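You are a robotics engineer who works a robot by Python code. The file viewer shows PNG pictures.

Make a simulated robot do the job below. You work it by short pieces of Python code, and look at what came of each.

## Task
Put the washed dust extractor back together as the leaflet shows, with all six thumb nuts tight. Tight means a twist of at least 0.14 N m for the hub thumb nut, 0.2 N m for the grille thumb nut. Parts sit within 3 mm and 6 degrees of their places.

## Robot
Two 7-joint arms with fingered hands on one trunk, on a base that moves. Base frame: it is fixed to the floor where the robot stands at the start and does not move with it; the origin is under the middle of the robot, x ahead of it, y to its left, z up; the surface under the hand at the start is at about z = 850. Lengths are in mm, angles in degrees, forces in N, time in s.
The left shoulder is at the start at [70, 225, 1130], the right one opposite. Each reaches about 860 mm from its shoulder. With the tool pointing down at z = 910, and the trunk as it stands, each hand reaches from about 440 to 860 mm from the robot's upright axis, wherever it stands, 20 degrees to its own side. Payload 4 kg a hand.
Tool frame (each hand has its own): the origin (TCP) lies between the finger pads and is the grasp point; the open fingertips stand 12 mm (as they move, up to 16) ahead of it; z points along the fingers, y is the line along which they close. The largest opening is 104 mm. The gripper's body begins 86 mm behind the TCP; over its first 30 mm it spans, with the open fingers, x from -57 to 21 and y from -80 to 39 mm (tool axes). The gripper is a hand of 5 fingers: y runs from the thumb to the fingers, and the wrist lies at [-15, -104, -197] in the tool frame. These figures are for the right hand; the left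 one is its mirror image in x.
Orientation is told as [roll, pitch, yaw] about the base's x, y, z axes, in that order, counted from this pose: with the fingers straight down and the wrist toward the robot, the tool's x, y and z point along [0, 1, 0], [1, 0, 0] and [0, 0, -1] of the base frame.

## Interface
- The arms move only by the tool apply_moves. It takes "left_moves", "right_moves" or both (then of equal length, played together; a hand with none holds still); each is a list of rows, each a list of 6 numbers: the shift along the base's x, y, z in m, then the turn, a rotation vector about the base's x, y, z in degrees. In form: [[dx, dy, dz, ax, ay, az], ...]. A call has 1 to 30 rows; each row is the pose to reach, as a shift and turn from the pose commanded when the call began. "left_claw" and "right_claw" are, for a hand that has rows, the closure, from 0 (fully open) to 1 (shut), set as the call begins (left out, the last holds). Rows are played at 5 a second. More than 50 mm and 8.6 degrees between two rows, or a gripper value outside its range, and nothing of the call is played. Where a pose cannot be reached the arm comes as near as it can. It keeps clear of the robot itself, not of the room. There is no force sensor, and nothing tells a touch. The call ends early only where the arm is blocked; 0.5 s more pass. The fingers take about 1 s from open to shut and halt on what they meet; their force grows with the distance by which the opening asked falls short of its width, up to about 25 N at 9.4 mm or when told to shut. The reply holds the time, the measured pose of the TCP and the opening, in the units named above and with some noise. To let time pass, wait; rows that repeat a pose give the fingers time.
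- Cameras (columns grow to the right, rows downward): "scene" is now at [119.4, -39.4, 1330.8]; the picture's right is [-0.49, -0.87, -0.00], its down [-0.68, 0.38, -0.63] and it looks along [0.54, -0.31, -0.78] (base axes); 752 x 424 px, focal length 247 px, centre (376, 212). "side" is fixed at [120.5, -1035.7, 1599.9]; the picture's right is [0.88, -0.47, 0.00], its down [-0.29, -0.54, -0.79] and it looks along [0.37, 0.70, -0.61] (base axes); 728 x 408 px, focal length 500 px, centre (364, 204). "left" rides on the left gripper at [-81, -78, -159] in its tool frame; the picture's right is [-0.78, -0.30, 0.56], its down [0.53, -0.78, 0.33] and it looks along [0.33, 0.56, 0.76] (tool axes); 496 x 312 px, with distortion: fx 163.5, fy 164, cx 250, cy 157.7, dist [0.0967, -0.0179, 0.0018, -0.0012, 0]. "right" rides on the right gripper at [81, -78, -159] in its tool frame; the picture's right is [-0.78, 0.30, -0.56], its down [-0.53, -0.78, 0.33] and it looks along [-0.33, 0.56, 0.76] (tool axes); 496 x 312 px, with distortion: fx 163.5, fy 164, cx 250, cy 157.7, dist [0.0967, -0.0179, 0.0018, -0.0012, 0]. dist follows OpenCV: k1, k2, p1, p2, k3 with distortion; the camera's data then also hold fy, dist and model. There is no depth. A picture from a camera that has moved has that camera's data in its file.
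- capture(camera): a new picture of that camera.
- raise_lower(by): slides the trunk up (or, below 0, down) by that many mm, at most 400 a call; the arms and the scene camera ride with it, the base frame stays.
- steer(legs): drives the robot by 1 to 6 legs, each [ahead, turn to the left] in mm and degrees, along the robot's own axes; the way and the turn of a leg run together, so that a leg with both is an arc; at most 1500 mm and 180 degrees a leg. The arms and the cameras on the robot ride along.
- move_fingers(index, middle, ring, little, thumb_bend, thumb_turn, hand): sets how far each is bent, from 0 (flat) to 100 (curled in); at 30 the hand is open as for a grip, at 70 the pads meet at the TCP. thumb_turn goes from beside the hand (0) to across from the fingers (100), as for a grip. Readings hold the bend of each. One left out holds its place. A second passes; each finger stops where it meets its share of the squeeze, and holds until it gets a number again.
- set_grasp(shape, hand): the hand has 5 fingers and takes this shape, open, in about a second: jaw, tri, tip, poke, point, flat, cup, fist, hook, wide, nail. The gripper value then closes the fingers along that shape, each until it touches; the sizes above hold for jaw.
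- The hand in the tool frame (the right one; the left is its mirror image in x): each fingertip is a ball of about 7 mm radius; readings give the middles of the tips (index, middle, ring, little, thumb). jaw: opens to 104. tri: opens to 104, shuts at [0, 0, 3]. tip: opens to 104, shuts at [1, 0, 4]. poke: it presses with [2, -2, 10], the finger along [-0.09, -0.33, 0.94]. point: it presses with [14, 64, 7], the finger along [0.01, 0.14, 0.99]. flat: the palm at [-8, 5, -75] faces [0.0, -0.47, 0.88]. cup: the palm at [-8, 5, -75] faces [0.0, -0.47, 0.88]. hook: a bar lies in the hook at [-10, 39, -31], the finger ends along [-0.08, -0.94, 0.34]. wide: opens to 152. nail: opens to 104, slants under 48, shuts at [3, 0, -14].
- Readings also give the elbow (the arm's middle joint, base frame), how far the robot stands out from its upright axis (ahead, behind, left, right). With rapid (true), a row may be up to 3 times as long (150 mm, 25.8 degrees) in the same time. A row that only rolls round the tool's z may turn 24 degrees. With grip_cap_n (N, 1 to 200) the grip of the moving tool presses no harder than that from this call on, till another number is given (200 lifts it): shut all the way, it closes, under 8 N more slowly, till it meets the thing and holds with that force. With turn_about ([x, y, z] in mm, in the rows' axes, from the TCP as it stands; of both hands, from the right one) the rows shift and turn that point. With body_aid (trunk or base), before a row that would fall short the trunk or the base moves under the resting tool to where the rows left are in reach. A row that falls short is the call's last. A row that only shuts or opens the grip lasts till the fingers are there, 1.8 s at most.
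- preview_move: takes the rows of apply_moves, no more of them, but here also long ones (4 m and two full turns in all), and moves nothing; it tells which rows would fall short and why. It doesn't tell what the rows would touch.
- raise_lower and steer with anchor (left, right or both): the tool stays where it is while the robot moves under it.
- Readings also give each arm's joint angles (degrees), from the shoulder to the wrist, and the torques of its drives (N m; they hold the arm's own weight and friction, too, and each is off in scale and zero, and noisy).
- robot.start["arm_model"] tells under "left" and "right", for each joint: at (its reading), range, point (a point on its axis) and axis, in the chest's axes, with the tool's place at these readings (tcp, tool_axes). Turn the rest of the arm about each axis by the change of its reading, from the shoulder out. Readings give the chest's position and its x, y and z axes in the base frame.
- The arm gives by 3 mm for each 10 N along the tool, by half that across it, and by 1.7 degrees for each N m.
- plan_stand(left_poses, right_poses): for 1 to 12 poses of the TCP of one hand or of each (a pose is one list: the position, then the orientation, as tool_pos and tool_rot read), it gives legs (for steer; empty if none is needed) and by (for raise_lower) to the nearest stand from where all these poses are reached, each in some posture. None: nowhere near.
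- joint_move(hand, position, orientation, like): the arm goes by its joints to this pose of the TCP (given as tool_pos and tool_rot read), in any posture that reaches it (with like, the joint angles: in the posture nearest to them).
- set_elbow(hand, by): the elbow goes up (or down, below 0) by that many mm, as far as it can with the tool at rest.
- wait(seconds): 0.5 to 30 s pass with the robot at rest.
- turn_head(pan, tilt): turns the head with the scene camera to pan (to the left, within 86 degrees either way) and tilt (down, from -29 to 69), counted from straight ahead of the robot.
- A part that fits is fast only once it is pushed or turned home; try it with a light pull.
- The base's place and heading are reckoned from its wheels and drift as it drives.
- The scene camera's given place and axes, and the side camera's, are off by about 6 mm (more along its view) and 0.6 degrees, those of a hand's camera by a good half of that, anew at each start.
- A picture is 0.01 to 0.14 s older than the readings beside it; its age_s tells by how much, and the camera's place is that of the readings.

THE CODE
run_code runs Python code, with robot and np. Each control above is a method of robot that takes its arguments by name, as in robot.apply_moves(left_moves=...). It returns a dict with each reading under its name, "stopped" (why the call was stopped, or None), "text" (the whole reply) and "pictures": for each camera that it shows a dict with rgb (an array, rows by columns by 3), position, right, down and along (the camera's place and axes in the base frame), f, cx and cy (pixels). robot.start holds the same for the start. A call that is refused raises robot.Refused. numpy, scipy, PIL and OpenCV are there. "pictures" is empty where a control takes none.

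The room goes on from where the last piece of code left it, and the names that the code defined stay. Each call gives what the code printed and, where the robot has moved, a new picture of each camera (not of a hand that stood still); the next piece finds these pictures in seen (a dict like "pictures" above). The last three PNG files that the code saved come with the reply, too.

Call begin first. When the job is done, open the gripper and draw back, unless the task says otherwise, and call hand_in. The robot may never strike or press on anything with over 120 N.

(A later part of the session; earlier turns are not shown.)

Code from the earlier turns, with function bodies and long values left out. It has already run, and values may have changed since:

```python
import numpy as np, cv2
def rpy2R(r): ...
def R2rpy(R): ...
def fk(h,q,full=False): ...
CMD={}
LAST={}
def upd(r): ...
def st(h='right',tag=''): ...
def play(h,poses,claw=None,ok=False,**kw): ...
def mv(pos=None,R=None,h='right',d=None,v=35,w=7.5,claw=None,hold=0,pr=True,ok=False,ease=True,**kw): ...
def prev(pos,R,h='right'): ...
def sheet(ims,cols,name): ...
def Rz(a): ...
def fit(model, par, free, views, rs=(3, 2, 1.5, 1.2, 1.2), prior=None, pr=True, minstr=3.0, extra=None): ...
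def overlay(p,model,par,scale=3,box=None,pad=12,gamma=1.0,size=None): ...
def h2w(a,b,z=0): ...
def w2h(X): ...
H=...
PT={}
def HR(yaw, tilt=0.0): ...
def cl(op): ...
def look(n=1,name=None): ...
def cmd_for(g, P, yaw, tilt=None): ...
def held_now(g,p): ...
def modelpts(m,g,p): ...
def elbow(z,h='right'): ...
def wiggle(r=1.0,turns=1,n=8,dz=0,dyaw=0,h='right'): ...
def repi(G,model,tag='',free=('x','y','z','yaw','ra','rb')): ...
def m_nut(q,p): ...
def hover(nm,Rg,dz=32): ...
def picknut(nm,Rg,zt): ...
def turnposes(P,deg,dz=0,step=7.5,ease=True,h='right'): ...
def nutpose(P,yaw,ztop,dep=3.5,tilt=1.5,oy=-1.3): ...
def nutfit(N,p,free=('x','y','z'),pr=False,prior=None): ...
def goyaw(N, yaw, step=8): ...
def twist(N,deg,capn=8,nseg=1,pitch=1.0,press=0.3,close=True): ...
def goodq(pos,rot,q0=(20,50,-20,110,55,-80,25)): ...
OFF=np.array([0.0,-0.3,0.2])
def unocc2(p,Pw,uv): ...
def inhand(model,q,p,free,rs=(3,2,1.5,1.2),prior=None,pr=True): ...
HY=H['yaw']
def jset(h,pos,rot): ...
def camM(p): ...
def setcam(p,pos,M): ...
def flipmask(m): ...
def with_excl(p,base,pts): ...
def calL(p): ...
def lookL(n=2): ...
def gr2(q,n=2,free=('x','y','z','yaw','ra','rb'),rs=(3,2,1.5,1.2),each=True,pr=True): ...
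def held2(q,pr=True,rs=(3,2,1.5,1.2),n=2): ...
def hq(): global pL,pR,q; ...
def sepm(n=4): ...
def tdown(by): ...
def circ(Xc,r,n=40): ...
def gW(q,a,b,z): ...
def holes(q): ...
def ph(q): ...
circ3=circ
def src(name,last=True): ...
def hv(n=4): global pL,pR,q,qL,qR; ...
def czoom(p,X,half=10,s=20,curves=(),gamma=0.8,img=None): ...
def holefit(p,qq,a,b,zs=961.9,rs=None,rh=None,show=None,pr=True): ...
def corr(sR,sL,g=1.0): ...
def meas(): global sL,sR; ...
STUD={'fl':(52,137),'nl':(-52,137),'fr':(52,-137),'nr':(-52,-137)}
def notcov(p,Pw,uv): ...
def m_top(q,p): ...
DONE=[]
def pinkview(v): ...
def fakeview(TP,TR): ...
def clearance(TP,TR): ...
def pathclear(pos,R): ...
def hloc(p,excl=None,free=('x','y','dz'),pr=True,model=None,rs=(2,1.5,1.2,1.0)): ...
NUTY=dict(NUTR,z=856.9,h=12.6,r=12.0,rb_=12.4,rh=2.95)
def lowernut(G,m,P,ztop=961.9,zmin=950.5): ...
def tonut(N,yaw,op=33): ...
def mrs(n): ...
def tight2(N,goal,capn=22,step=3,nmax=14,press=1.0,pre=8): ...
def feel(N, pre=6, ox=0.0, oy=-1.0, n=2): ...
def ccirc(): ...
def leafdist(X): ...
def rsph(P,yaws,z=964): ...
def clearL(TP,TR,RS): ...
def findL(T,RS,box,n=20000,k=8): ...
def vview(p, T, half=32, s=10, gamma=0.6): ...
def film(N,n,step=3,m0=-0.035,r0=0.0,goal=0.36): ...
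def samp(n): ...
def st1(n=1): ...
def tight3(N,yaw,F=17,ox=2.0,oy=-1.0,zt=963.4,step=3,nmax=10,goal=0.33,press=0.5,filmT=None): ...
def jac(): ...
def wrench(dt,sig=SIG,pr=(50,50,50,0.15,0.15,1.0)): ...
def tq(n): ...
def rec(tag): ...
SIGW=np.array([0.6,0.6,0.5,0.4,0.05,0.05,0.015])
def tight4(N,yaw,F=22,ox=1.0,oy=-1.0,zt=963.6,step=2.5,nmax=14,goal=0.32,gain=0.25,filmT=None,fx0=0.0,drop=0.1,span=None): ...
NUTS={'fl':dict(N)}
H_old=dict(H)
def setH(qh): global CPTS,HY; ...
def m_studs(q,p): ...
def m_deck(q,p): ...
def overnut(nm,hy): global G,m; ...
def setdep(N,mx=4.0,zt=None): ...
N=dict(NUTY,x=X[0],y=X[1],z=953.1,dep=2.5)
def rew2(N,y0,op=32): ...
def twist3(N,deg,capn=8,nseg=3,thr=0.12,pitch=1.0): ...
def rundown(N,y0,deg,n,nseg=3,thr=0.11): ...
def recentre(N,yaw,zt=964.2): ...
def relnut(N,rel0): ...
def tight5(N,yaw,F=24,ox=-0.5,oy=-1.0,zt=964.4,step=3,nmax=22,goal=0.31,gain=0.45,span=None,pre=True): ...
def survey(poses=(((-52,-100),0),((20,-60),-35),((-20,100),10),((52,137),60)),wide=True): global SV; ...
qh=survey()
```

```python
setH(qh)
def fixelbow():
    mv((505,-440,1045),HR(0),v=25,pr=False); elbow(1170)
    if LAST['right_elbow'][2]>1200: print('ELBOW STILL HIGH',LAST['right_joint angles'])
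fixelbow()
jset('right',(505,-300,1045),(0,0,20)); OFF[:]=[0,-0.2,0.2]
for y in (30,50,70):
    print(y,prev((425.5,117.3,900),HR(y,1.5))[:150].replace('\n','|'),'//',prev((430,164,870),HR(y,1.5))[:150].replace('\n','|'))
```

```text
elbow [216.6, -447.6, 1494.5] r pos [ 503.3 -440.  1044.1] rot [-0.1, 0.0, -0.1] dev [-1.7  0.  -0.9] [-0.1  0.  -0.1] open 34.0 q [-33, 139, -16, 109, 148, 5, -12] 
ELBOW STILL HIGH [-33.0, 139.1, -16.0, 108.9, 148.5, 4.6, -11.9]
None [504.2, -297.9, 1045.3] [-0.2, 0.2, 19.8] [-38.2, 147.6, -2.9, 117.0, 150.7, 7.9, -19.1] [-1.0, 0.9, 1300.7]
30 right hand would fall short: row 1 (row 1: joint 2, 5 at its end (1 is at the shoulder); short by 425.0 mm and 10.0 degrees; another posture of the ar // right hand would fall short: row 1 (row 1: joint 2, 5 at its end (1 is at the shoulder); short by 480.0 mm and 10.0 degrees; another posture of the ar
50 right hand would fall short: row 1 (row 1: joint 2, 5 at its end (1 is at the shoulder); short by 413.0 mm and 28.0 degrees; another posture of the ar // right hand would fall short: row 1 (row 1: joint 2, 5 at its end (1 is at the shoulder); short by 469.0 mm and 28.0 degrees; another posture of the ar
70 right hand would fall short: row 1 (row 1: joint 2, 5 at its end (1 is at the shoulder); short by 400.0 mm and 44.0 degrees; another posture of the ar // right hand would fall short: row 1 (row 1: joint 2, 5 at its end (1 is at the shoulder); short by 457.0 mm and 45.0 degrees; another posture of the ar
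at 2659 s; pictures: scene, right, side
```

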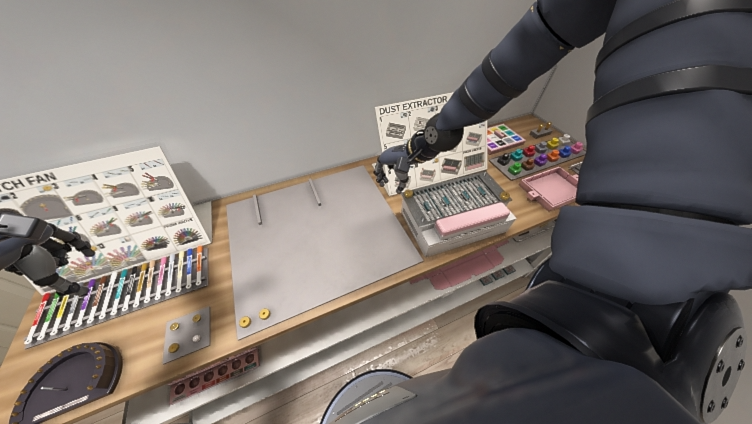

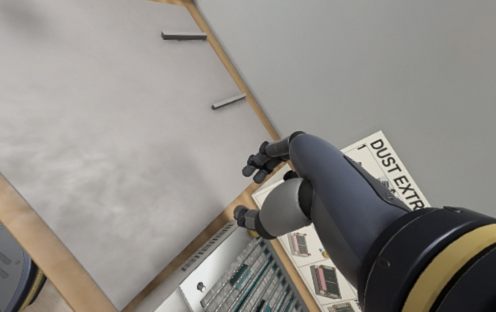

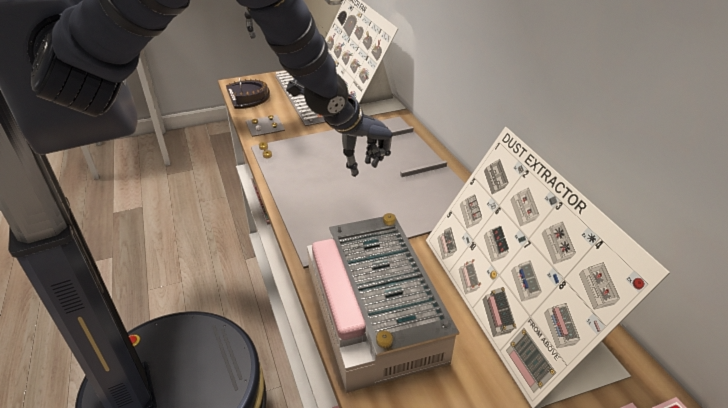

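```python
print(prev((505,-300,1120),HR(20))[:200])
mv((505,-300,1120),HR(20),v=20,ok=True)
pos=(520,-220,1100); rot=(0,0,25)
qq,e=goodq(pos,rot,(20,45,-20,110,50,-75,5)); print(qq,e)
try:
    r=upd(robot.joint_move(hand='right',position=list(map(float,pos)),orientation=list(map(float,rot)),like=[float(x) for x in qq]))
    CMD['right']=(np.array(pos,float),rpy2R(rot)); st(); print(r['stopped'],LAST['right_elbow'],LAST['chest position'])
except robot.Refused as ex: print('refused',ex)
```

```text
every row is in reach
right fingertips at the last pose, as now bent (base frame): [[524.0, -283.0, 1116.0], [531.0, -300.0, 1117.0], [507.0, -326.0, 1175.0], [510.0, -337.0, 1182.0], [482.0, -309.0, 
 r pos [ 504.  -300.3 1119.1] rot [0.0, 0.0, 19.8] dev [-1.  -0.3 -0.9] [ 0.   0.  -0.2] open 34.0 q [-25, 147, -3, 118, 141, -4, -7] 
[ 51.81  56.54 -43.25 117.99  62.17 -77.03  24.72] 2.8375073045841526e-13
 r pos [ 520.  -218.8 1100.1] rot [0.3, 0.0, 24.7] dev [0.  1.2 0.1] [ 0.27  0.13 -0.3 ] open 34.0 q [51, 56, -42, 118, 62, -78, 25] 
None [233.7, -489.2, 1186.6] [0.4, 1.1, 1298.5]
at 2664 s; pictures: scene, right, side
```

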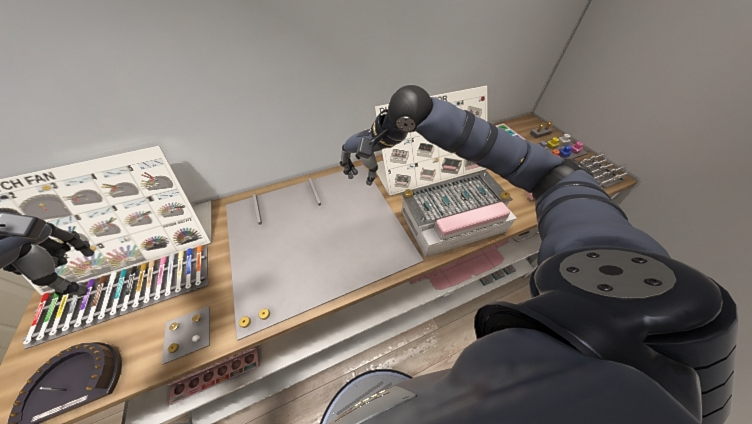

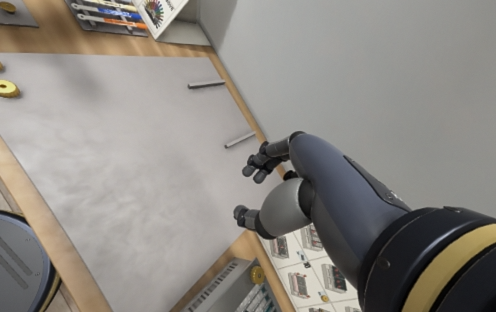

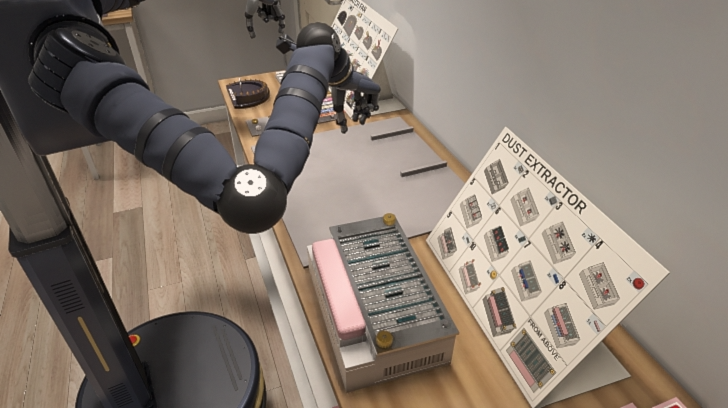

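```python
mv((470,440,1150),HR(0),h='left',v=30)
for y in (30,50,70):
    print(y,prev((425.5,117.3,900),HR(y,1.5))[:150].replace('\n','|'),'//',prev((430,164,870),HR(y,1.5))[:250].replace('\n','|'))
```

```text
l pos [ 471.   438.6 1150.9] rot [0.1, 0.1, 0.0] dev [ 1.  -1.4  0.9] [ 0.1  0.1 -0. ] open 63.3 q [47, 94, -39, 115, 80, -62, 26] 
30 every row is in reach|right fingertips at the last pose, as now bent (base frame): [[442.0, 137.0, 897.0], [451.0, 122.0, 898.0], [431.0, 91.0, 955.0] // every row is in reach|right fingertips at the last pose, as now bent (base frame): [[446.0, 184.0, 867.0], [455.0, 168.0, 868.0], [435.0, 138.0, 925.0], [440.0, 128.0, 932.0], [408.0, 152.0, 866.0]]
50 every row is in reach|right fingertips at the last pose, as now bent (base frame): [[434.0, 142.0, 897.0], [448.0, 130.0, 898.0], [439.0, 95.0, 955.0] // every row is in reach|right fingertips at the last pose, as now bent (base frame): [[439.0, 188.0, 867.0], [452.0, 177.0, 868.0], [444.0, 141.0, 925.0], [451.0, 133.0, 932.0], [414.0, 145.0, 866.0]]
70 every row is in reach|right fingertips at the last pose, as now bent (base frame): [[425.0, 143.0, 897.0], [442.0, 137.0, 898.0], [446.0, 101.0, 955.0 // every row is in reach|right fingertips at the last pose, as now bent (base frame): [[430.0, 190.0, 867.0], [447.0, 184.0, 868.0], [451.0, 148.0, 925.0], [461.0, 143.0, 932.0], [421.0, 141.0, 866.0]]
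at 2666 s; pictures: scene, left, side
```

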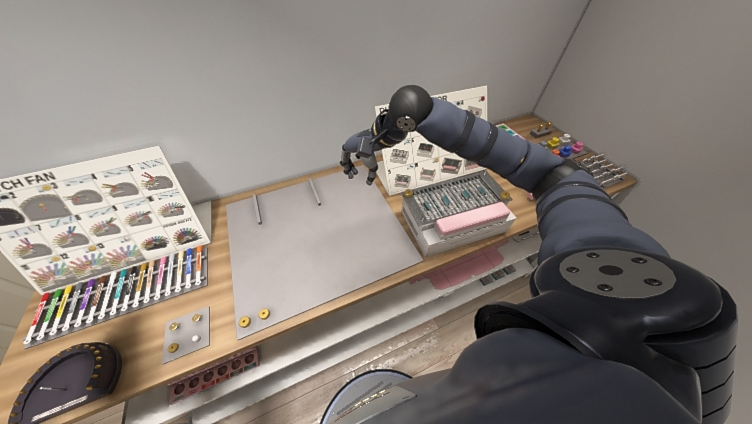

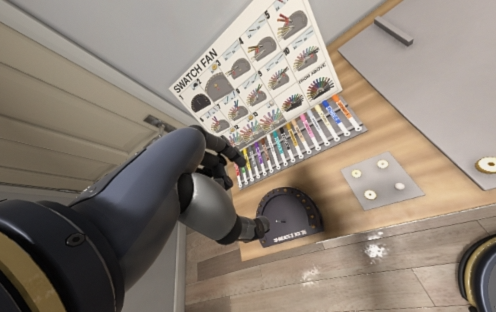

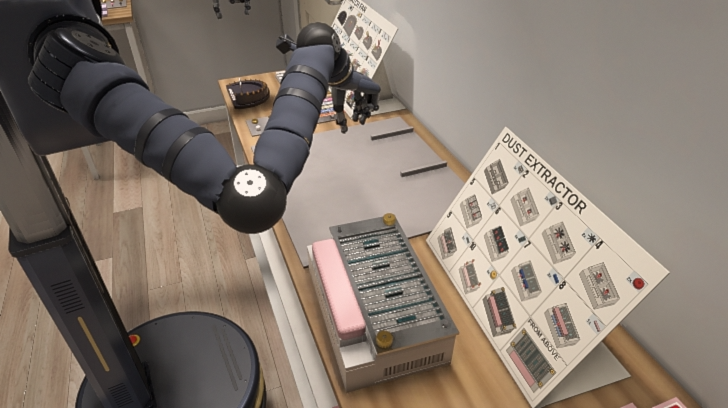

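```python
mv((480,0,1000),HR(30,1.5),v=35,pr=False); mv((426,117,930),HR(30,1.5),v=30); print(LAST['right_elbow'],LAST['chest position'])
p=look(2)
for k in('y1','y2'):
    z=fit(m_nut,PT[k],['x','y'],[p],rs=(4,3,2,1.5,1.2)); PT[k].update(x=z['x'],y=z['y'])
q2,p=hover('y2',HR(30,1.5)); PT['y2'].update(x=q2['x'],y=q2['y'])
```

```text
r pos [426.6 116.2 930.9] rot [-0.1, -1.4, 29.8] dev [ 0.6 -0.8  0.9] [-0.14  0.04 -0.2 ] open 34.0 q [41, 8, -74, 105, 13, -82, 52] 
[290.7, -251.5, 1055.0] [0.5, 1.2, 1300.6]
x=429.79(0.12) y=164.08(0.14) n 52 res 0.15
x=425.09(0.11) y=117.08(0.13) n 54 res 0.16
 r pos [425.2 118.2 893.7] rot [0.0, -1.5, 29.7] dev [-0.68  0.47  0.17] [-0.   0.  -0.3] open 35.8 q [38, 8, -76, 101, 10, -76, 52] 
x=425.42(0.11) y=117.22(0.11) n 51 res 0.12
at 2672 s; pictures: scene, right, side
```

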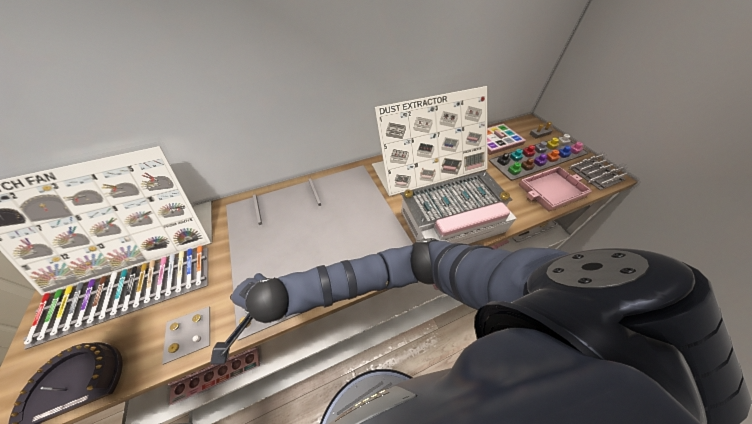

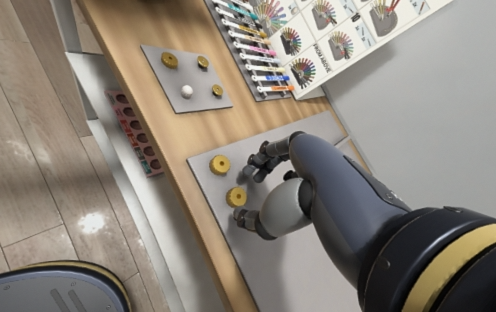

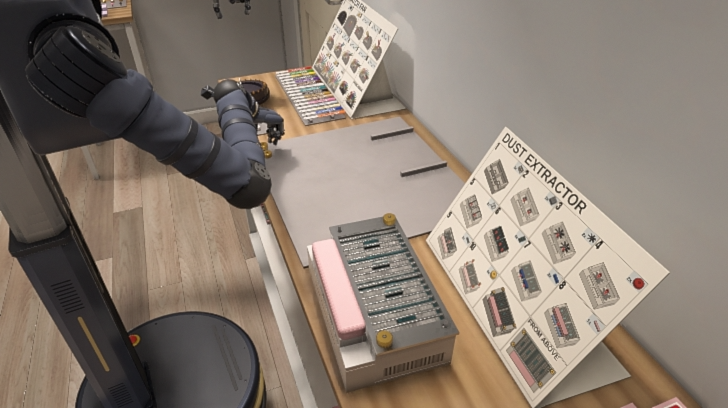

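```python
G,m,p,p0=picknut('y2',HR(30,1.5),8.3)
mv(d=(0,0,60),v=25,pr=False); Rh=CMD['right'][1]
mv((490,-100,1020),Rh,v=30,pr=False); mv((505,-440,1030),Rz(-30)@Rh,v=30); print(LAST['right_elbow'])
def overnut(nm,hy):
    global G,m
    S_=h2w(*STUD[nm],0)
    c,Rc=cmd_for(dict(G,ra=0,rb=0),(S_[0],S_[1],998),hy-30); mv(c,Rc,v=25)
    p=look(3); G,m=inhand(m_nut,G,p,['x','y','z','ra','rb'],prior=dict(z=0.3,ra=2,rb=2))
    pl=hloc(p,modelpts(m,G,p)); a,b=STUD[nm]
    im=czoom(pl,h2w(a,b,958),half=12,s=20,curves=[(circ3(h2w(a,b,961.9),2.2),'red'),(circ3(h2w(a,b,949.8),4),'lime')])
    c,Rc=cmd_for(dict(G,ra=0,rb=0),(S_[0],S_[1],967),hy-30); mv(c,Rc,v=8)
    p=look(3); pl=hloc(p,modelpts(m,G,p)); X,e=held_now(G,pl); print(w2h(X),e)
    sheet([im,overlay(pl,m_top,dict(H,dz=0),size=580,gamma=0.8),overlay(p,m,G,size=400,gamma=0.7,pad=16)],3,'a.png')
    return S_
S_=overnut('fr',-10)
```

```text
x=425.53(0.11) y=116.98(0.11) n 51 res 0.15
rel [-0.85 -1.19  3.19]
dev [-0.12 -0.13  0.6 ] [426.27 117.17 870.42]
 r pos [425.1 116.5 871. ] rot [0.1, -1.5, 30.0] dev [-1.29 -0.8   1.17] [0.09 0.05 0.  ] open 16.9 q [37, 8, -77, 98, 8, -73, 52] 
[[8.6, 13.1, 4.2], [-9.0, 14.8, 2.8], [-24.1, -7.8, -60.5], [-36.0, -8.0, -66.2], [0.1, -18.6, 2.6]]
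x=425.62(0.14) y=116.33(0.13) n 31 res 0.13
{'x': np.float64(-0.11), 'y': np.float64(-0.67), 'z': np.float64(-13.53), 'yaw': 0}
x=0.12(0.44) y=-0.64(0.28) z=-13.54(0.39) ra=0.47(1.38) rb=0.09(1.53) n 34 res 0.11
 r pos [ 506.2 -441.1 1029.8] rot [0.0, -1.6, -0.2] dev [ 1.2 -1.1 -0.2] [-0.  -0.1 -0.2] open 16.1 q [29, 85, -40, 109, 63, -47, 31] 
[102.8, -553.8, 1270.5]
 r pos [ 471.4 -645.9 1010.5] rot [-0.1, -1.4, -10.1] dev [-0.35 -0.68 -0.84] [-0.08  0.01  0.08] open 16.5 q [24, 93, -45, 80, 100, -32, -6] 
x=0.17(0.40) y=-0.65(0.26) z=-13.58(0.29) ra=1.53(1.24) rb=2.95(1.40) n 33 res 0.17
hloc [0.38, -0.56, -0.23] dyaw 0.00 n 99 res 0.11
 r pos [ 470.8 -643.9  979.9] rot [-0.1, -1.4, -10.1] dev [-0.91  1.28 -0.48] [-0.08  0.01  0.08] open 16.4 q [23, 90, -47, 78, 100, -29, -6] 
hloc [0.53, -0.45, -0.37] dyaw 0.00 n 70 res 0.09
[  51.73 -136.58  966.  ] [-39.9    2.94   1.4 ]
at 2689 s; pictures: scene, right, side, a.png
```

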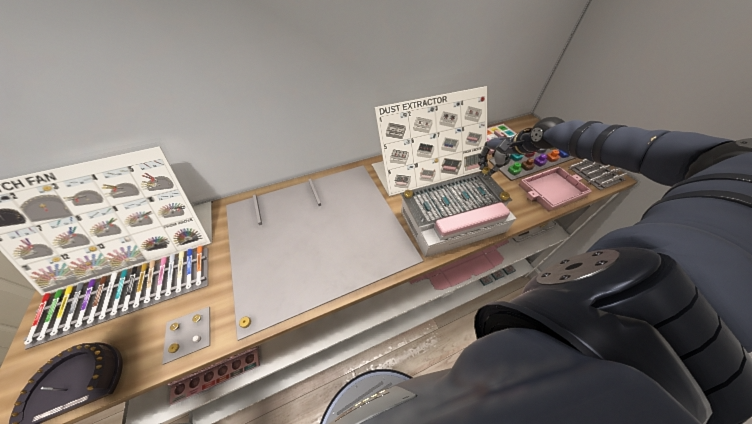

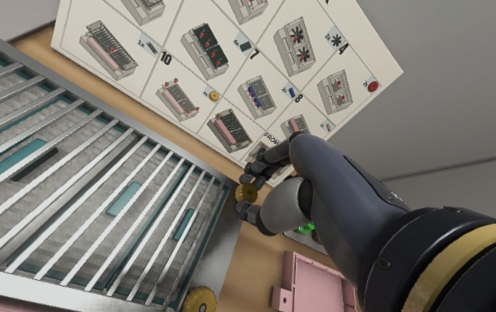

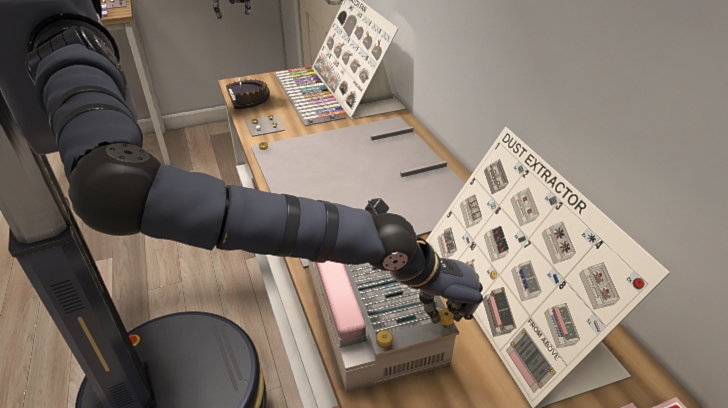

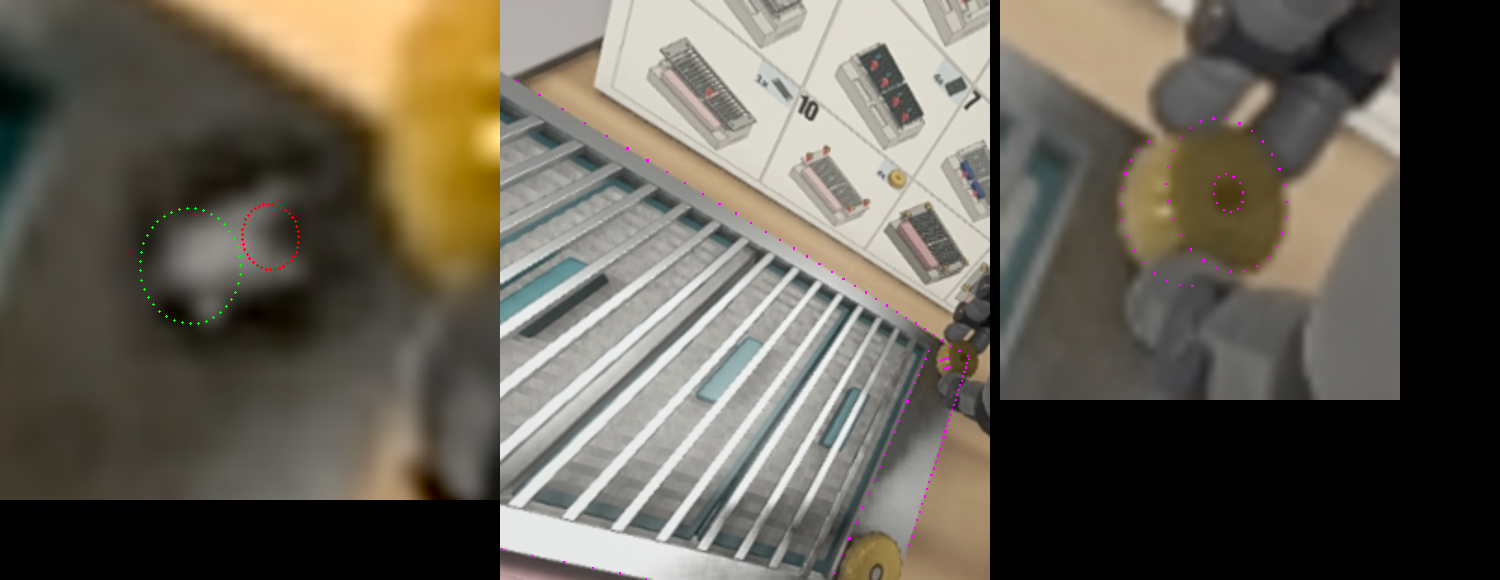

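```python
S2=h2w(52.1,-137.6,0)
G1,X,p=lowernut(G,m,S2)
```

```text
servo err [0.17, -1.07, -0.92] yaw 0.00 tilt [2.94, 1.4]
 servo err [0.38, -0.16, 0.55] yaw 0.00 tilt [2.89, 1.44]
 servo err [0.18, -0.58, 0.18] yaw 0.00 tilt [3.05, 1.43]
 servo err [-0.77, -0.06, -0.88] yaw 0.00 tilt [2.99, 1.42]
 servo err [-0.59, 0.83, -0.71] yaw 0.00 tilt [3.04, 1.47]
 servo err [0.35, 0.56, -0.38] yaw 0.00 tilt [2.94, 1.44]
 [51.14, -137.92, 963.38] [-39.83   4.93   2.7 ] dev [ 0.34 -0.4  -0.42] inhand [-0.7, -0.9, -13.6] res 0.10 open 16.2
 [51.36, -137.67, 962.21] [-39.89   4.05   2.22] dev [ 0.28  0.17 -0.09] inhand [-0.2, -1.0, -13.6] res 0.10 open 16.2
 [51.54, -137.69, 961.9] [-39.91   3.86   2.06] dev [0.47 0.21 1.1 ] inhand [-0.2, -1.1, -13.6] res 0.12 open 16.2
raw dz 0.5
at 2692 s; pictures: scene, right, side
```

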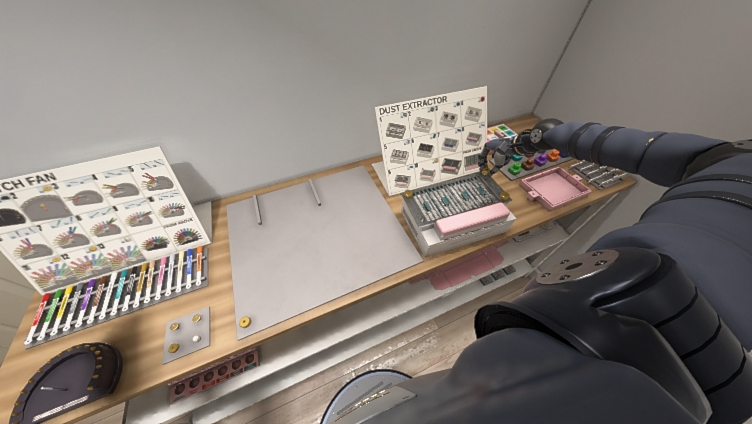

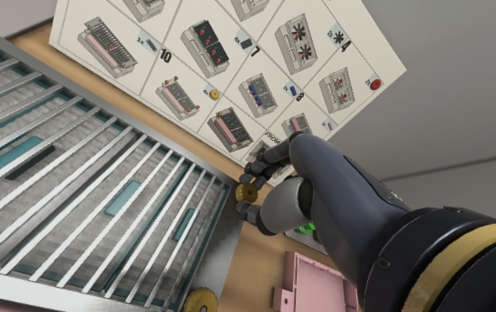

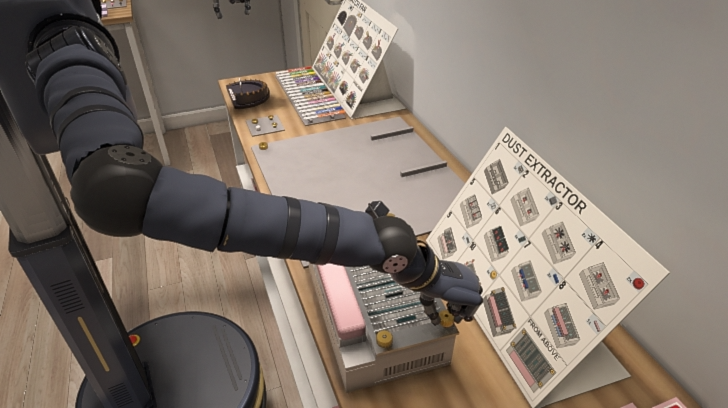

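```python
A=tq(3); mv(d=(0,0,2.0),v=2,pr=False); B0=tq(3); print('contact force',wrench(A-B0,SIGW,(50,50,50,0.05,0.05,1.0))[0])
mv(d=Rz(HY)@[0.7,0.3,0],pr=False)
def Fz(): return wrench(tq(2)-B0,SIGW,(50,50,50,0.05,0.05,1.0))[0]
for k in range(4):
    wiggle(r=0.6,dz=-1.0); p,G1,X,dev=repi(G,m_nut,free=('x','y','ra','rb')); w=Fz(); print('   F',w[:3])
    if w[2]>4 or X[2]<959.5: break
```

```text
contact force [ 0.22 -0.3   2.04  0.01 -0.    0.01]
 [52.01, -137.76, 961.19] [-39.92   3.31   2.09] dev [ 0.1   0.03 -0.61] inhand [-0.0, -1.1, -13.6] res 0.08 open 16.9
   F [-0.51  0.05  0.41]
 [51.92, -138.03, 960.96] [-39.96   3.74   1.88] dev [-0.06 -0.28  0.16] inhand [-0.0, -1.1, -13.6] res 0.11 open 16.9
   F [-0.68 -0.69  0.74]
 [52.01, -137.39, 959.87] [-39.78   4.03   3.19] dev [-0.01 -0.31  0.07] inhand [-0.3, -0.4, -13.6] res 0.11 open 16.6
   F [-0.84  0.27  0.78]
 [51.69, -137.45, 959.27] [-39.85   3.71   3.33] dev [-0.07 -0.06  0.46] inhand [-0.3, -0.8, -13.6] res 0.09 open 16.5
   F [-0.46  0.23  0.1 ]
at 2706 s; pictures: scene, right, side
```

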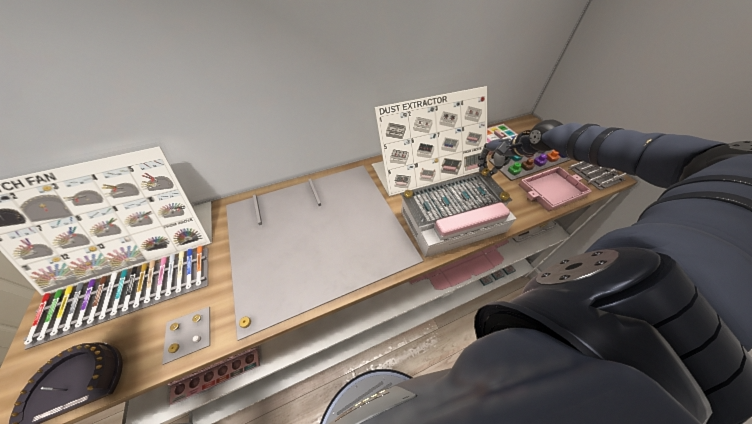

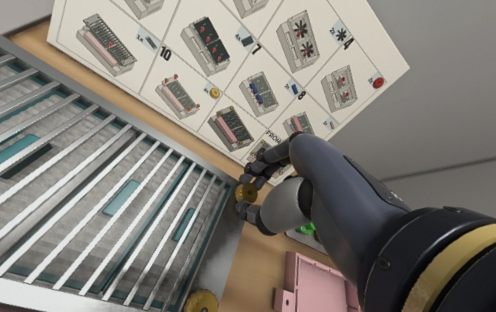

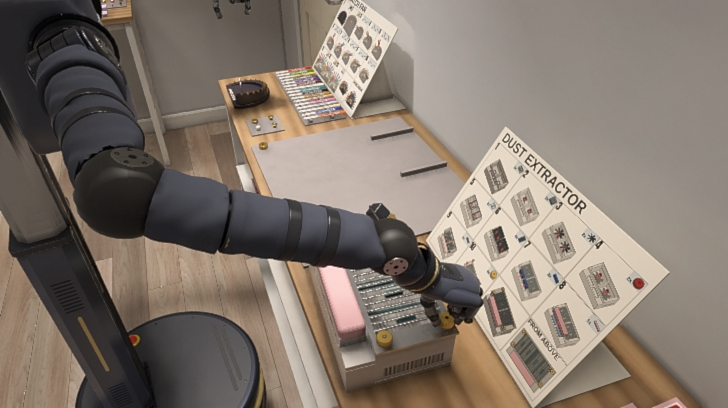

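```python
for k in range(7):
    mv(d=(0,0,-1.3),v=1.5,pr=False); p,G1,X,dev=repi(G,m_nut,free=('x','y','ra','rb')); w=Fz(); print('   F',w[:3])
    if w[2]>2.2 or X[2]<952: break
X=h2w(52,-137.5,0); N=dict(NUTY,x=X[0],y=X[1],z=953.3,dep=2.5); OFF[:]=[0,-0.1,0.1]
twist(N,-60,close=False,nseg=2,press=0.0)
mv(claw=cl(32),pr=False,hold=1); setdep(N); st()
for y in (40,25,10,-90,-110,-125):
    c,R=nutpose((N['x'],N['y']),y,N['z']+N['h'],3); print(y,prev(c,R)[:130].replace('\n','|'))
```

```text
[52.24, -137.7, 957.39] [-39.85   3.39   3.29] dev [ 0.34 -0.26 -0.11] inhand [-0.2, -0.9, -13.6] res 0.07 open 16.9
   F [-0.2   0.2   0.11]
 [52.49, -137.72, 956.44] [-39.84   3.2    2.66] dev [ 0.57 -0.17  0.24] inhand [-0.1, -1.0, -13.6] res 0.10 open 16.9
   F [-0.23  0.76  0.53]
 [51.77, -137.47, 956.15] [-39.91   2.98   3.11] dev [-0.16  0.19  1.25] inhand [-0.1, -0.9, -13.6] res 0.11 open 16.9
   F [-0.18  0.8   0.62]
 [52.29, -137.31, 954.49] [-39.79   3.58   2.83] dev [0.54 0.11 0.88] inhand [-0.3, -0.9, -13.6] res 0.14 open 16.9
   F [-0.37  0.63  0.53]
 [52.35, -137.52, 952.39] [-39.92   3.09   2.79] dev [0.32 0.   0.09] inhand [-0.0, -0.9, -13.6] res 0.12 open 16.6
   F [-0.11 -0.59  0.47]
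 [52.53, -137.74, 952.08] [-39.95   2.75   2.53] dev [ 0.45 -0.    1.07] inhand [0.1, -1.0, -13.6] res 0.09 open 16.7
   F [-0.19 -0.41  2.03]
 [52.38, -137.96, 951.53] [-39.94   3.31   2.53] dev [0.27 0.07 1.83] inhand [0.3, -1.3, -13.6] res 0.10 open 16.7
   F [-0.14 -1.52  3.45]
   Mr [-0.06, 0.05, 0.04] op [16.7, 16.7, 17.6] drz [0.2, 0.3] dev [-0.13 -0.54  1.68] q [33, 80, -48, 86, 42, -68, 87]
 r pos [ 471.2 -646.5  962.7] rot [0.0, -1.4, -70.1] dev [-0.83  0.16 -0.42] [ 0.01 -0.02  0.08] open 33.0 q [33, 80, -48, 86, 42, -68, 87] 
40 every row is in reach|right fingertips at the last pose, as now bent (base frame): [[484.0, -624.0, 963.0], [496.0, -638.0, 964.0]
25 every row is in reach|right fingertips at the last pose, as now bent (base frame): [[490.0, -628.0, 963.0], [497.0, -644.0, 964.0]
10 every row is in reach|right fingertips at the last pose, as now bent (base frame): [[494.0, -633.0, 963.0], [497.0, -651.0, 964.0]
-90 every row is in reach|right fingertips at the last pose, as now bent (base frame): [[480.0, -671.0, 963.0], [462.0, -671.0, 964.0]
-110 every row is in reach|right fingertips at the last pose, as now bent (base frame): [[471.0, -672.0, 963.0], [455.0, -666.0, 964.0]
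-125 every row is in reach|right fingertips at the last pose, as now bent (base frame): [[465.0, -672.0, 963.0], [450.0, -661.0, 964.0]
at 2717 s; pictures: scene, right, side
```

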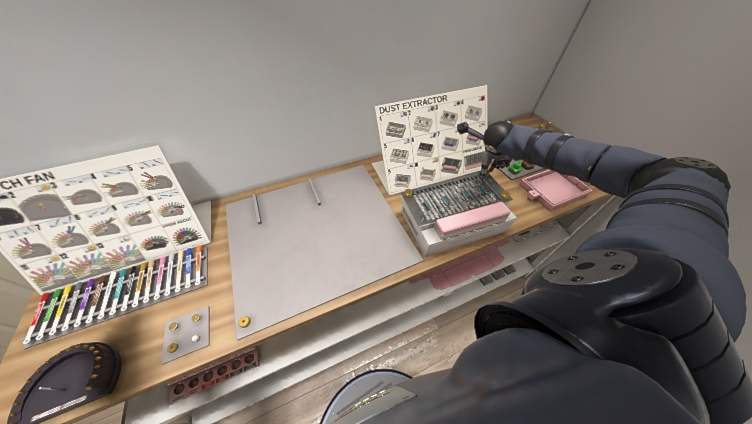

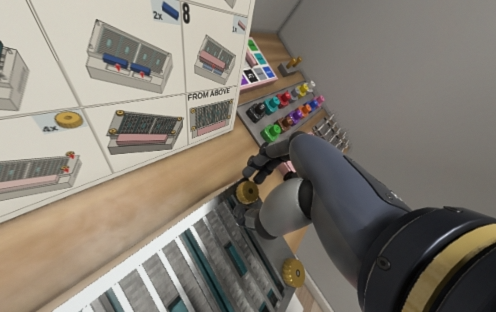

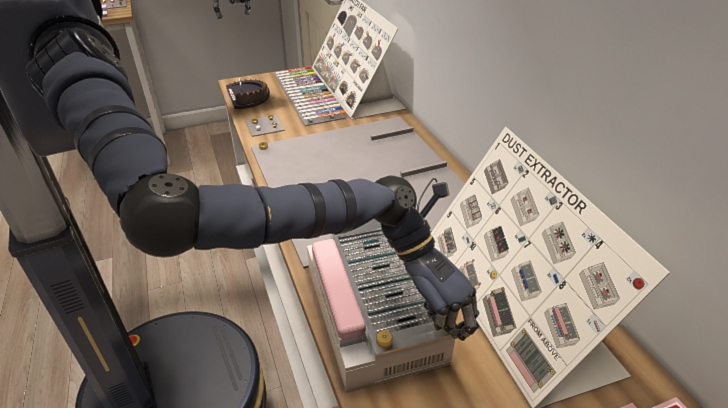

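```python
N['z']=952.8; ZT=964.6; mv(d=(0,0,2),pr=False); elbow(1170)
hit=rundown(N,20,-120,5,nseg=4); print(LAST['right_joint angles'],LAST['chest position'])
```

```text
elbow [115.0, -524.3, 1173.5] r pos [ 472.3 -645.2  966.3] rot [0.0, -1.4, -70.1] dev [0.27 1.46 1.18] [ 0.01 -0.02  0.08] open 33.1 q [9, 67, -9, 85, 30, -77, 74] 
nut [52.5, -137.8, 953.1] res 0.21 OFF [-0.  -0.1 -0. ]  Mr [0.01, -0.08, -0.04, -0.05, 0.05] z [965.9, 966.2, 966.2, 962.7] [[9.1, 13.0], [-8.0, 15.2], [0.1, -17.8]]
nut [52.5, -137.9, 952.8] res 0.21 OFF [ 0.1 -0.1 -0.1]  Mr [-0.05, -0.03, -0.05, 0.04, 0.05] z [964.1, 964.3, 964.9, 964.4] [[9.2, 12.1], [-8.0, 12.4], [0.4, -19.7]]
nut [52.5, -138.1, 952.1] res 0.27 OFF [-0.2 -0.2 -0.2]  Mr [-0.01, -0.04, 0.02, 0.02, -0.03] z [964.5, 964.6, 965.2, 964.1] [[9.0, 13.2], [-10.1, 14.0], [1.5, -17.6]]
nut [52.5, -138.0, 951.8] res 0.25 OFF [-0.3 -0.2 -0.1]  Mr [0.01, 0.0, 0.01, 0.05, 0.07] z [963.5, 964.5, 964.7, 965.7] [[10.0, 12.4], [-8.9, 14.2], [0.8, -18.0]]
nut [52.7, -137.9, 951.9] res 0.31 OFF [ 0.1 -0.  -0.4]  Mr [-0.01, -0.04, 0.0, 0.04, 0.04] z [963.7, 964.1, 964.6, 963.9] [[9.2, 11.3], [-10.2, 9.9], [0.7, -21.5]]
[26.4, 58.8, -18.2, 75.8, 21.4, -96.9, 93.0] [0.3, 0.2, 1299.0]
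at 2780 s; pictures: scene, right, side
```

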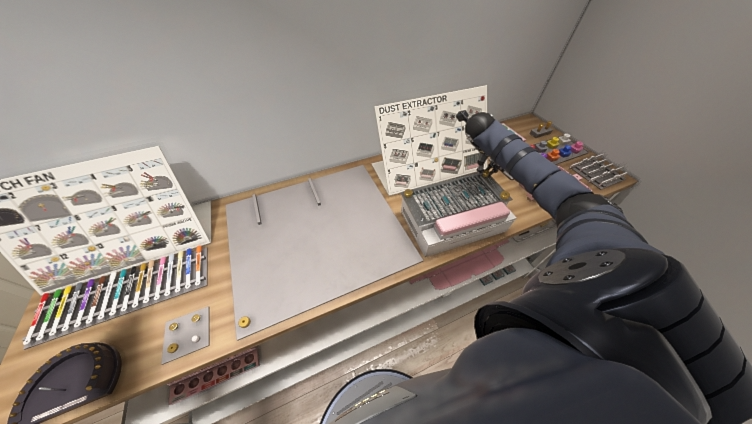

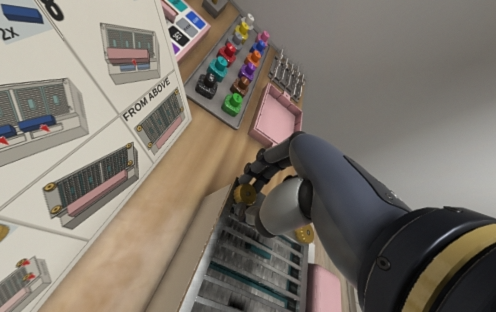

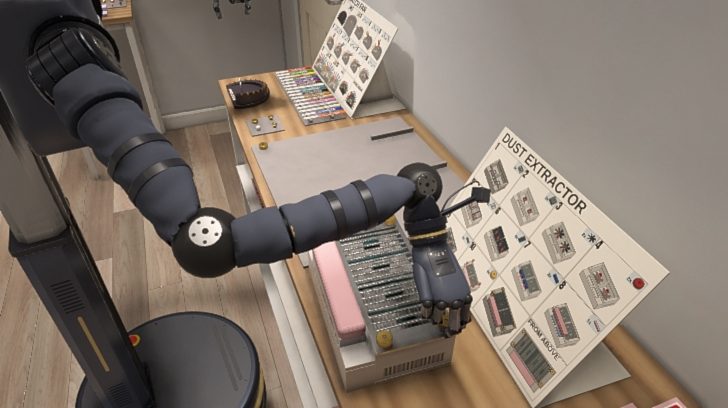

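```python
ZT=964.9
hit=rundown(N,20,-120,6,nseg=5); print(LAST['right_joint angles'],LAST['chest position'])
```

```text
nut [52.5, -138.2, 951.1] res 0.39 OFF [ 0.2  0.1 -0.5] REJ  Mr [0.01, -0.07, 0.01, -0.04, -0.06, 0.03] z [965.7, 964.9, 966.1, 965.3, 964.6] [[9.4, 11.0], [-9.1, 12.7], [0.0, -19.4]]
nut [52.4, -137.8, 951.3] res 0.32 OFF [ 0.4 -0.1 -0.5]  Mr [-0.07, -0.09, -0.02, 0.05, -0.03, 0.06] z [965.5, 964.9, 964.6, 964.9, 964.4] [[8.7, 12.4], [-8.5, 12.2], [-0.4, -18.4]]
nut [52.5, -137.9, 950.9] res 0.32 OFF [ 0.3 -0.1 -0.7]  Mr [-0.06, 0.01, 0.04, 0.04, 0.01, 0.06] z [964.1, 964.0, 964.1, 964.4, 964.5] [[8.4, 11.4], [-9.3, 15.4], [0.0, -18.6]]
nut [52.3, -138.2, 950.2] res 0.31 OFF [ 0.5 -0.1 -0.9]  Mr [-0.03, 0.03, -0.06, -0.01, -0.01, 0.05] z [965.5, 965.0, 965.1, 965.0, 965.4] [[9.8, 11.7], [-8.8, 12.2], [-1.0, -19.2]]
nut [52.3, -138.2, 950.1] res 0.27 OFF [ 0.4 -0.2 -0.9]  Mr [0.01, 0.07, 0.08, 0.06, 0.16] z [963.9, 964.1, 964.4, 964.8] [[8.9, 13.5], [-8.4, 12.7], [-4.2, -17.4]]
HIT at yaw -76.1
[14.8, 68.5, -17.1, 84.0, 31.4, -79.1, 81.6] [-0.3, -0.3, 1300.8]
at 2850 s; pictures: scene, right, side
```

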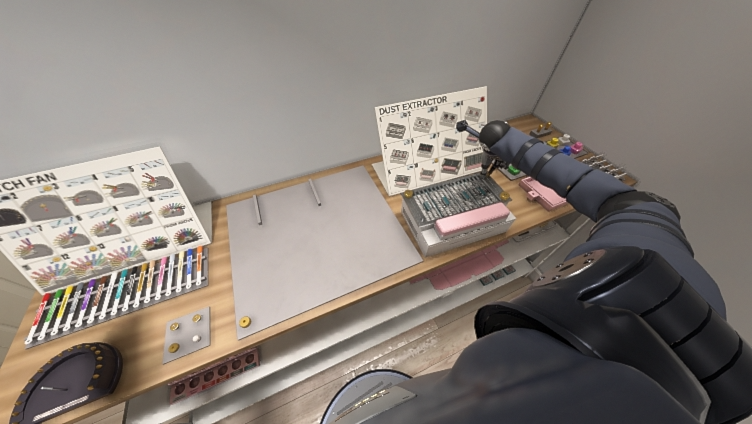

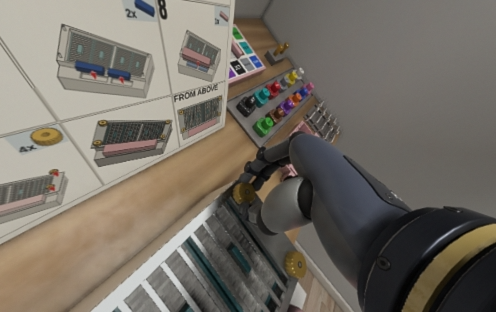

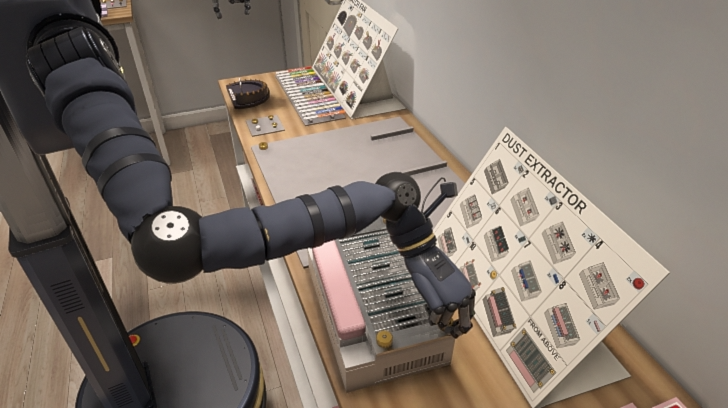

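```python
def wrenchc(dt,c,sig=SIGW,pr=(50,50,50,0.05,0.05,1.0)):
    pos,Rt,pts,axs=fk('right',LAST['right_joint angles'],True); pos=pos+Rt@np.array([c[0],c[1],4.0])
    J=np.hstack([np.cross(axs,(pos-pts)/1000.)@Rt,axs@Rt])/sig[:,None]
    return np.linalg.solve(J.T@J+np.diag(1/np.array(pr,float)**2),J.T@(dt/sig))
def relnut(N,rel0,rs=(3,2,1.5,1.2)):
    p=look(2); X=p['TP']+p['TR']@np.array([rel0[0],rel0[1],0]); q=fit(m_nut,dict(N,x=X[0],y=X[1],z=950.4),['x','y','z'],[p],rs=rs,pr=False,prior=dict(x=3,y=3,z=0.6))
    return (p['TR'].T@(np.array([q['x'],q['y'],q['z']+9.8])-p['TP']))[:2],q['_res']
def centre(N,ox,oy,n=3):
    for i in range(n):
        rel,res=relnut(N,(ox,oy),rs=(5,4,3,2,1.5,1.2)); e=rel-[ox,oy]; print('  rel',np.round(rel,1),'res %.2f'%res,end='')
        if res>0.45 or np.linalg.norm(e)>7: print(' ?'); return False
        if np.linalg.norm(e)<0.6: break
        d=CMD['right'][1]@np.r_[e*0.85,0]; d[2]=0; mv(d=d,pr=False,v=3); N['x']+=d[0]; N['y']+=d[1]
    print(); return True
def tight6(N,yaw,F=24,ox=-0.5,oy=-1.2,zt=964.4,step=3,nmax=22,goal=0.31,gain=0.05,fmax=7):
    mv(claw=cl(35),pr=False,hold=1); setdep(N,zt=zt); goyaw(N,R2rpy(CMD['right'][1])[2]+1)
    if not centre(N,0,-1.3,2): return
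    span=step*nmax; ys=[yaw-span,yaw-span/2,yaw]; tb=[]
    for y in ys: goyaw(N,y); tb.append(tq(4))
    co=np.polyfit(ys,np.array(tb),2); base=lambda y:co[0]*y*y+co[1]*y+co[2]
    if not centre(N,ox,oy): return
    rel=np.array([ox,oy])
    def W(n): return wrenchc(tq(n)-base(R2rpy(CMD['right'][1])[2]),rel)
    mv(claw=1.0,grip_cap_n=F,pr=False,hold=2); rel,res=relnut(N,rel); w=W(2); c=ccirc(); print('closed',w,c,np.round(rel,1),'z',LAST['right_tool_pos'][2])
    pk=0; P=(CMD['right'][0]+CMD['right'][1]@np.array([ox,oy,3.4]))[:2]; sx=0
    for k in range(nmax):
        dx=float(np.clip(-gain*w[0],-0.4,0.4)); sx+=dx
        dz=0.3 if (LAST['right_tool_pos'][2]<zt-0.9 and w[2]>-2) else 0
        ps=turnposes(P,-step,dz=dz,step=3); ps=[(a+b@[dx,0,0],b) for a,b in ps]; play('right',ps); P=P+(ps[-1][1]@[dx,0,0])[:2]
        c=ccirc(); r2,res=relnut(N,rel)
        if res<0.4: rel=r2
        w=W(2)
        if w[5]>goal-0.05: w=W(4)
        print('%2d T %.2f'%(k,w[5]),'F',np.round(w[:3],1).tolist(),'z',LAST['right_tool_pos'][2],'circ',c,'cam',np.round(rel,1).tolist(),'th',LAST['right_fingertips'][4][0])
        pk=max(pk,w[5])
        if w[5]>goal or c[2]<14.0 or abs(c[0])>5.5 or np.hypot(w[0],w[1])>fmax: break
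    A=tq(6); zh=LAST['right_tool_pos'][2]; mv(claw=cl(35),pr=False,hold=1); B=tq(6); w=wrenchc(A-B,rel)
    print('RELEASE w',w,'peak %.2f'%pk,'yaw',LAST['right_tool_rot'][2],'z held',zh)
    return w[5],pk
tight6(N,0)
```

```text
rel [-0.2 -1. ] res 0.36
  rel [ 0.7 -0.6] res 0.28  rel [-0.3 -0.8] res 0.32
closed [-1.03  0.14 -0.5   0.   -0.    0.02] [0.1, -0.7, 16.4] [-1.  -0.6] z 964.8
 0 T 0.06 F [3.4, -1.0, -1.5] z 963.9 circ [0.6, -0.7, 16.4] cam [-0.5, 0.2] th 0.9
 1 T -0.03 F [5.2, 0.3, -1.6] z 964.5 circ [3.9, -2.0, 16.3] cam [2.3, -1.4] th -0.1
 2 T 0.10 F [1.7, 2.2, -0.8] z 965.4 circ [0.7, -2.2, 16.4] cam [0.9, -1.0] th -1.1
 3 T 0.19 F [3.4, 1.9, -1.0] z 965.5 circ [0.7, -1.8, 16.1] cam [0.5, -1.0] th -1.6
 4 T 0.16 F [7.9, 2.4, -0.1] z 964.1 circ [4.4, 0.2, 16.1] cam [0.3, -2.8] th 1.8
RELEASE w [ 7.29  1.95 -0.67  0.   -0.01  0.19] peak 0.19 yaw -14.8 z held 963.3
at 2877 s; pictures: scene, right, side
```

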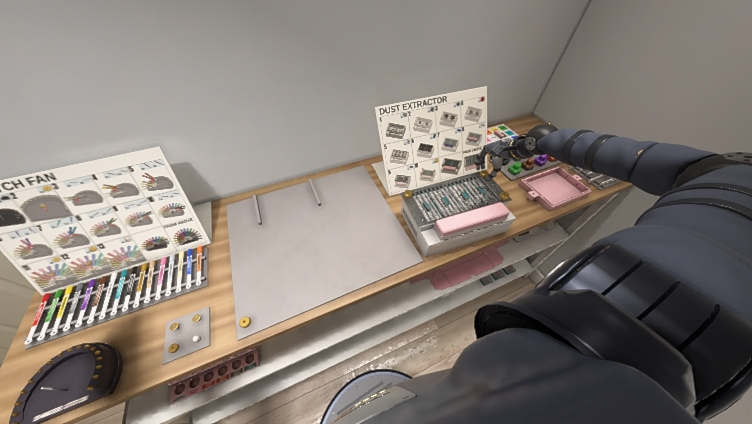

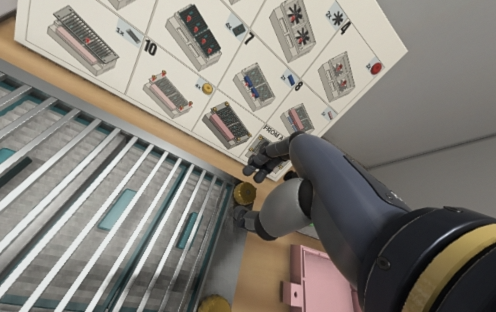

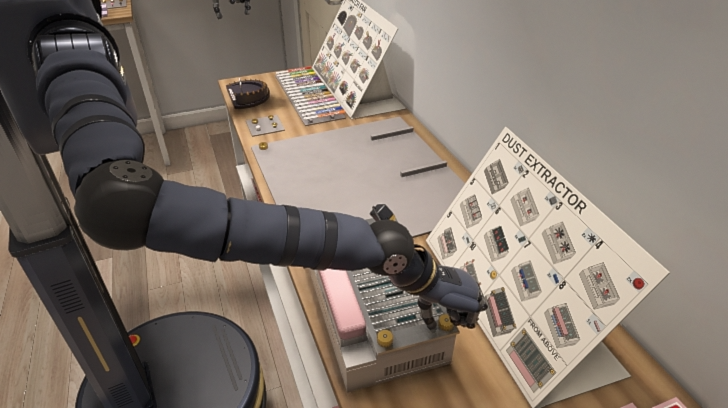

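```python
tight6(N,-18,F=23,ox=-1.2,gain=0.03,fmax=9)
```

```text
rel [-0.1  0. ] res 0.30  rel [ 0.5 -1.5] res 0.30
  rel [ 0.6 -0.6] res 0.32  rel [-0.5 -0.7] res 0.29  rel [-1.5 -1.3] res 0.35
closed [-2.06  1.61 -0.76  0.    0.    0.02] [-2.0, 0.1, 14.7] [-2.2 -1.3] z 962.7
 0 T 0.08 F [-1.9, 2.0, -1.3] z 962.8 circ [-1.9, 0.6, 14.3] cam [-2.7, -1.0] th -0.1
 1 T 0.08 F [-2.3, 2.3, -1.3] z 962.9 circ [-2.0, 1.1, 14.8] cam [-2.3, -0.6] th -0.1
 2 T 0.13 F [-1.5, 2.3, -2.7] z 963.0 circ [-2.8, 0.3, 15.0] cam [-2.8, -0.9] th -0.7
 3 T 0.18 F [-1.9, 2.0, -2.1] z 962.0 circ [-2.8, 0.7, 14.5] cam [-3.1, 0.1] th -0.6
 4 T 0.16 F [0.6, 2.3, -3.9] z 963.0 circ [-1.2, -0.9, 14.3] cam [-2.6, -0.9] th -0.1
 5 T 0.23 F [1.3, 3.5, -1.8] z 964.5 circ [-1.2, 0.5, 15.0] cam [-1.2, -0.3] th 0.7
 6 T 0.18 F [1.2, 4.6, -2.4] z 963.3 circ [-1.7, 0.5, 14.7] cam [-2.1, 0.5] th -0.1
 7 T 0.18 F [-0.3, 3.2, -2.7] z 964.5 circ [-3.1, 0.7, 15.5] cam [-2.9, 0.3] th -2.3
 8 T 0.19 F [-0.5, 3.8, -3.2] z 964.5 circ [-3.6, 0.9, 15.1] cam [-3.7, 0.6] th -2.3
 9 T 0.22 F [-0.5, 3.3, -2.8] z 964.4 circ [-3.5, 1.1, 14.9] cam [-4.1, 0.4] th -1.7
10 T 0.24 F [0.6, 3.3, -2.8] z 964.0 circ [-3.7, 1.0, 14.6] cam [-3.8, 0.2] th -0.4
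11 T 0.17 F [4.2, 2.5, -2.5] z 964.4 circ [0.3, -0.4, 15.2] cam [-0.2, -0.4] th -0.1
12 T 0.25 F [4.9, 3.5, -2.6] z 964.5 circ [-0.2, -0.5, 15.1] cam [-1.0, -0.2] th -0.1
13 T 0.29 F [2.9, 2.0, -2.3] z 962.6 circ [-0.9, -0.3, 15.3] cam [-1.1, -0.1] th -0.1
14 T 0.29 F [4.1, 1.9, -2.8] z 965.0 circ [-1.0, -0.3, 15.3] cam [-1.1, -0.1] th 0.9
15 T 0.29 F [5.8, 0.6, -2.7] z 965.1 circ [2.0, 0.1, 15.3] cam [1.1, -0.3] th 0.9
16 T 0.33 F [7.4, 1.6, -1.1] z 965.0 circ [0.9, -0.4, 15.0] cam [0.7, -0.2] th 0.0
RELEASE w [ 7.39  1.57 -0.84 -0.   -0.    0.31] peak 0.33 yaw -69.1 z held 965.0
at 2927 s; pictures: scene, right, side
```

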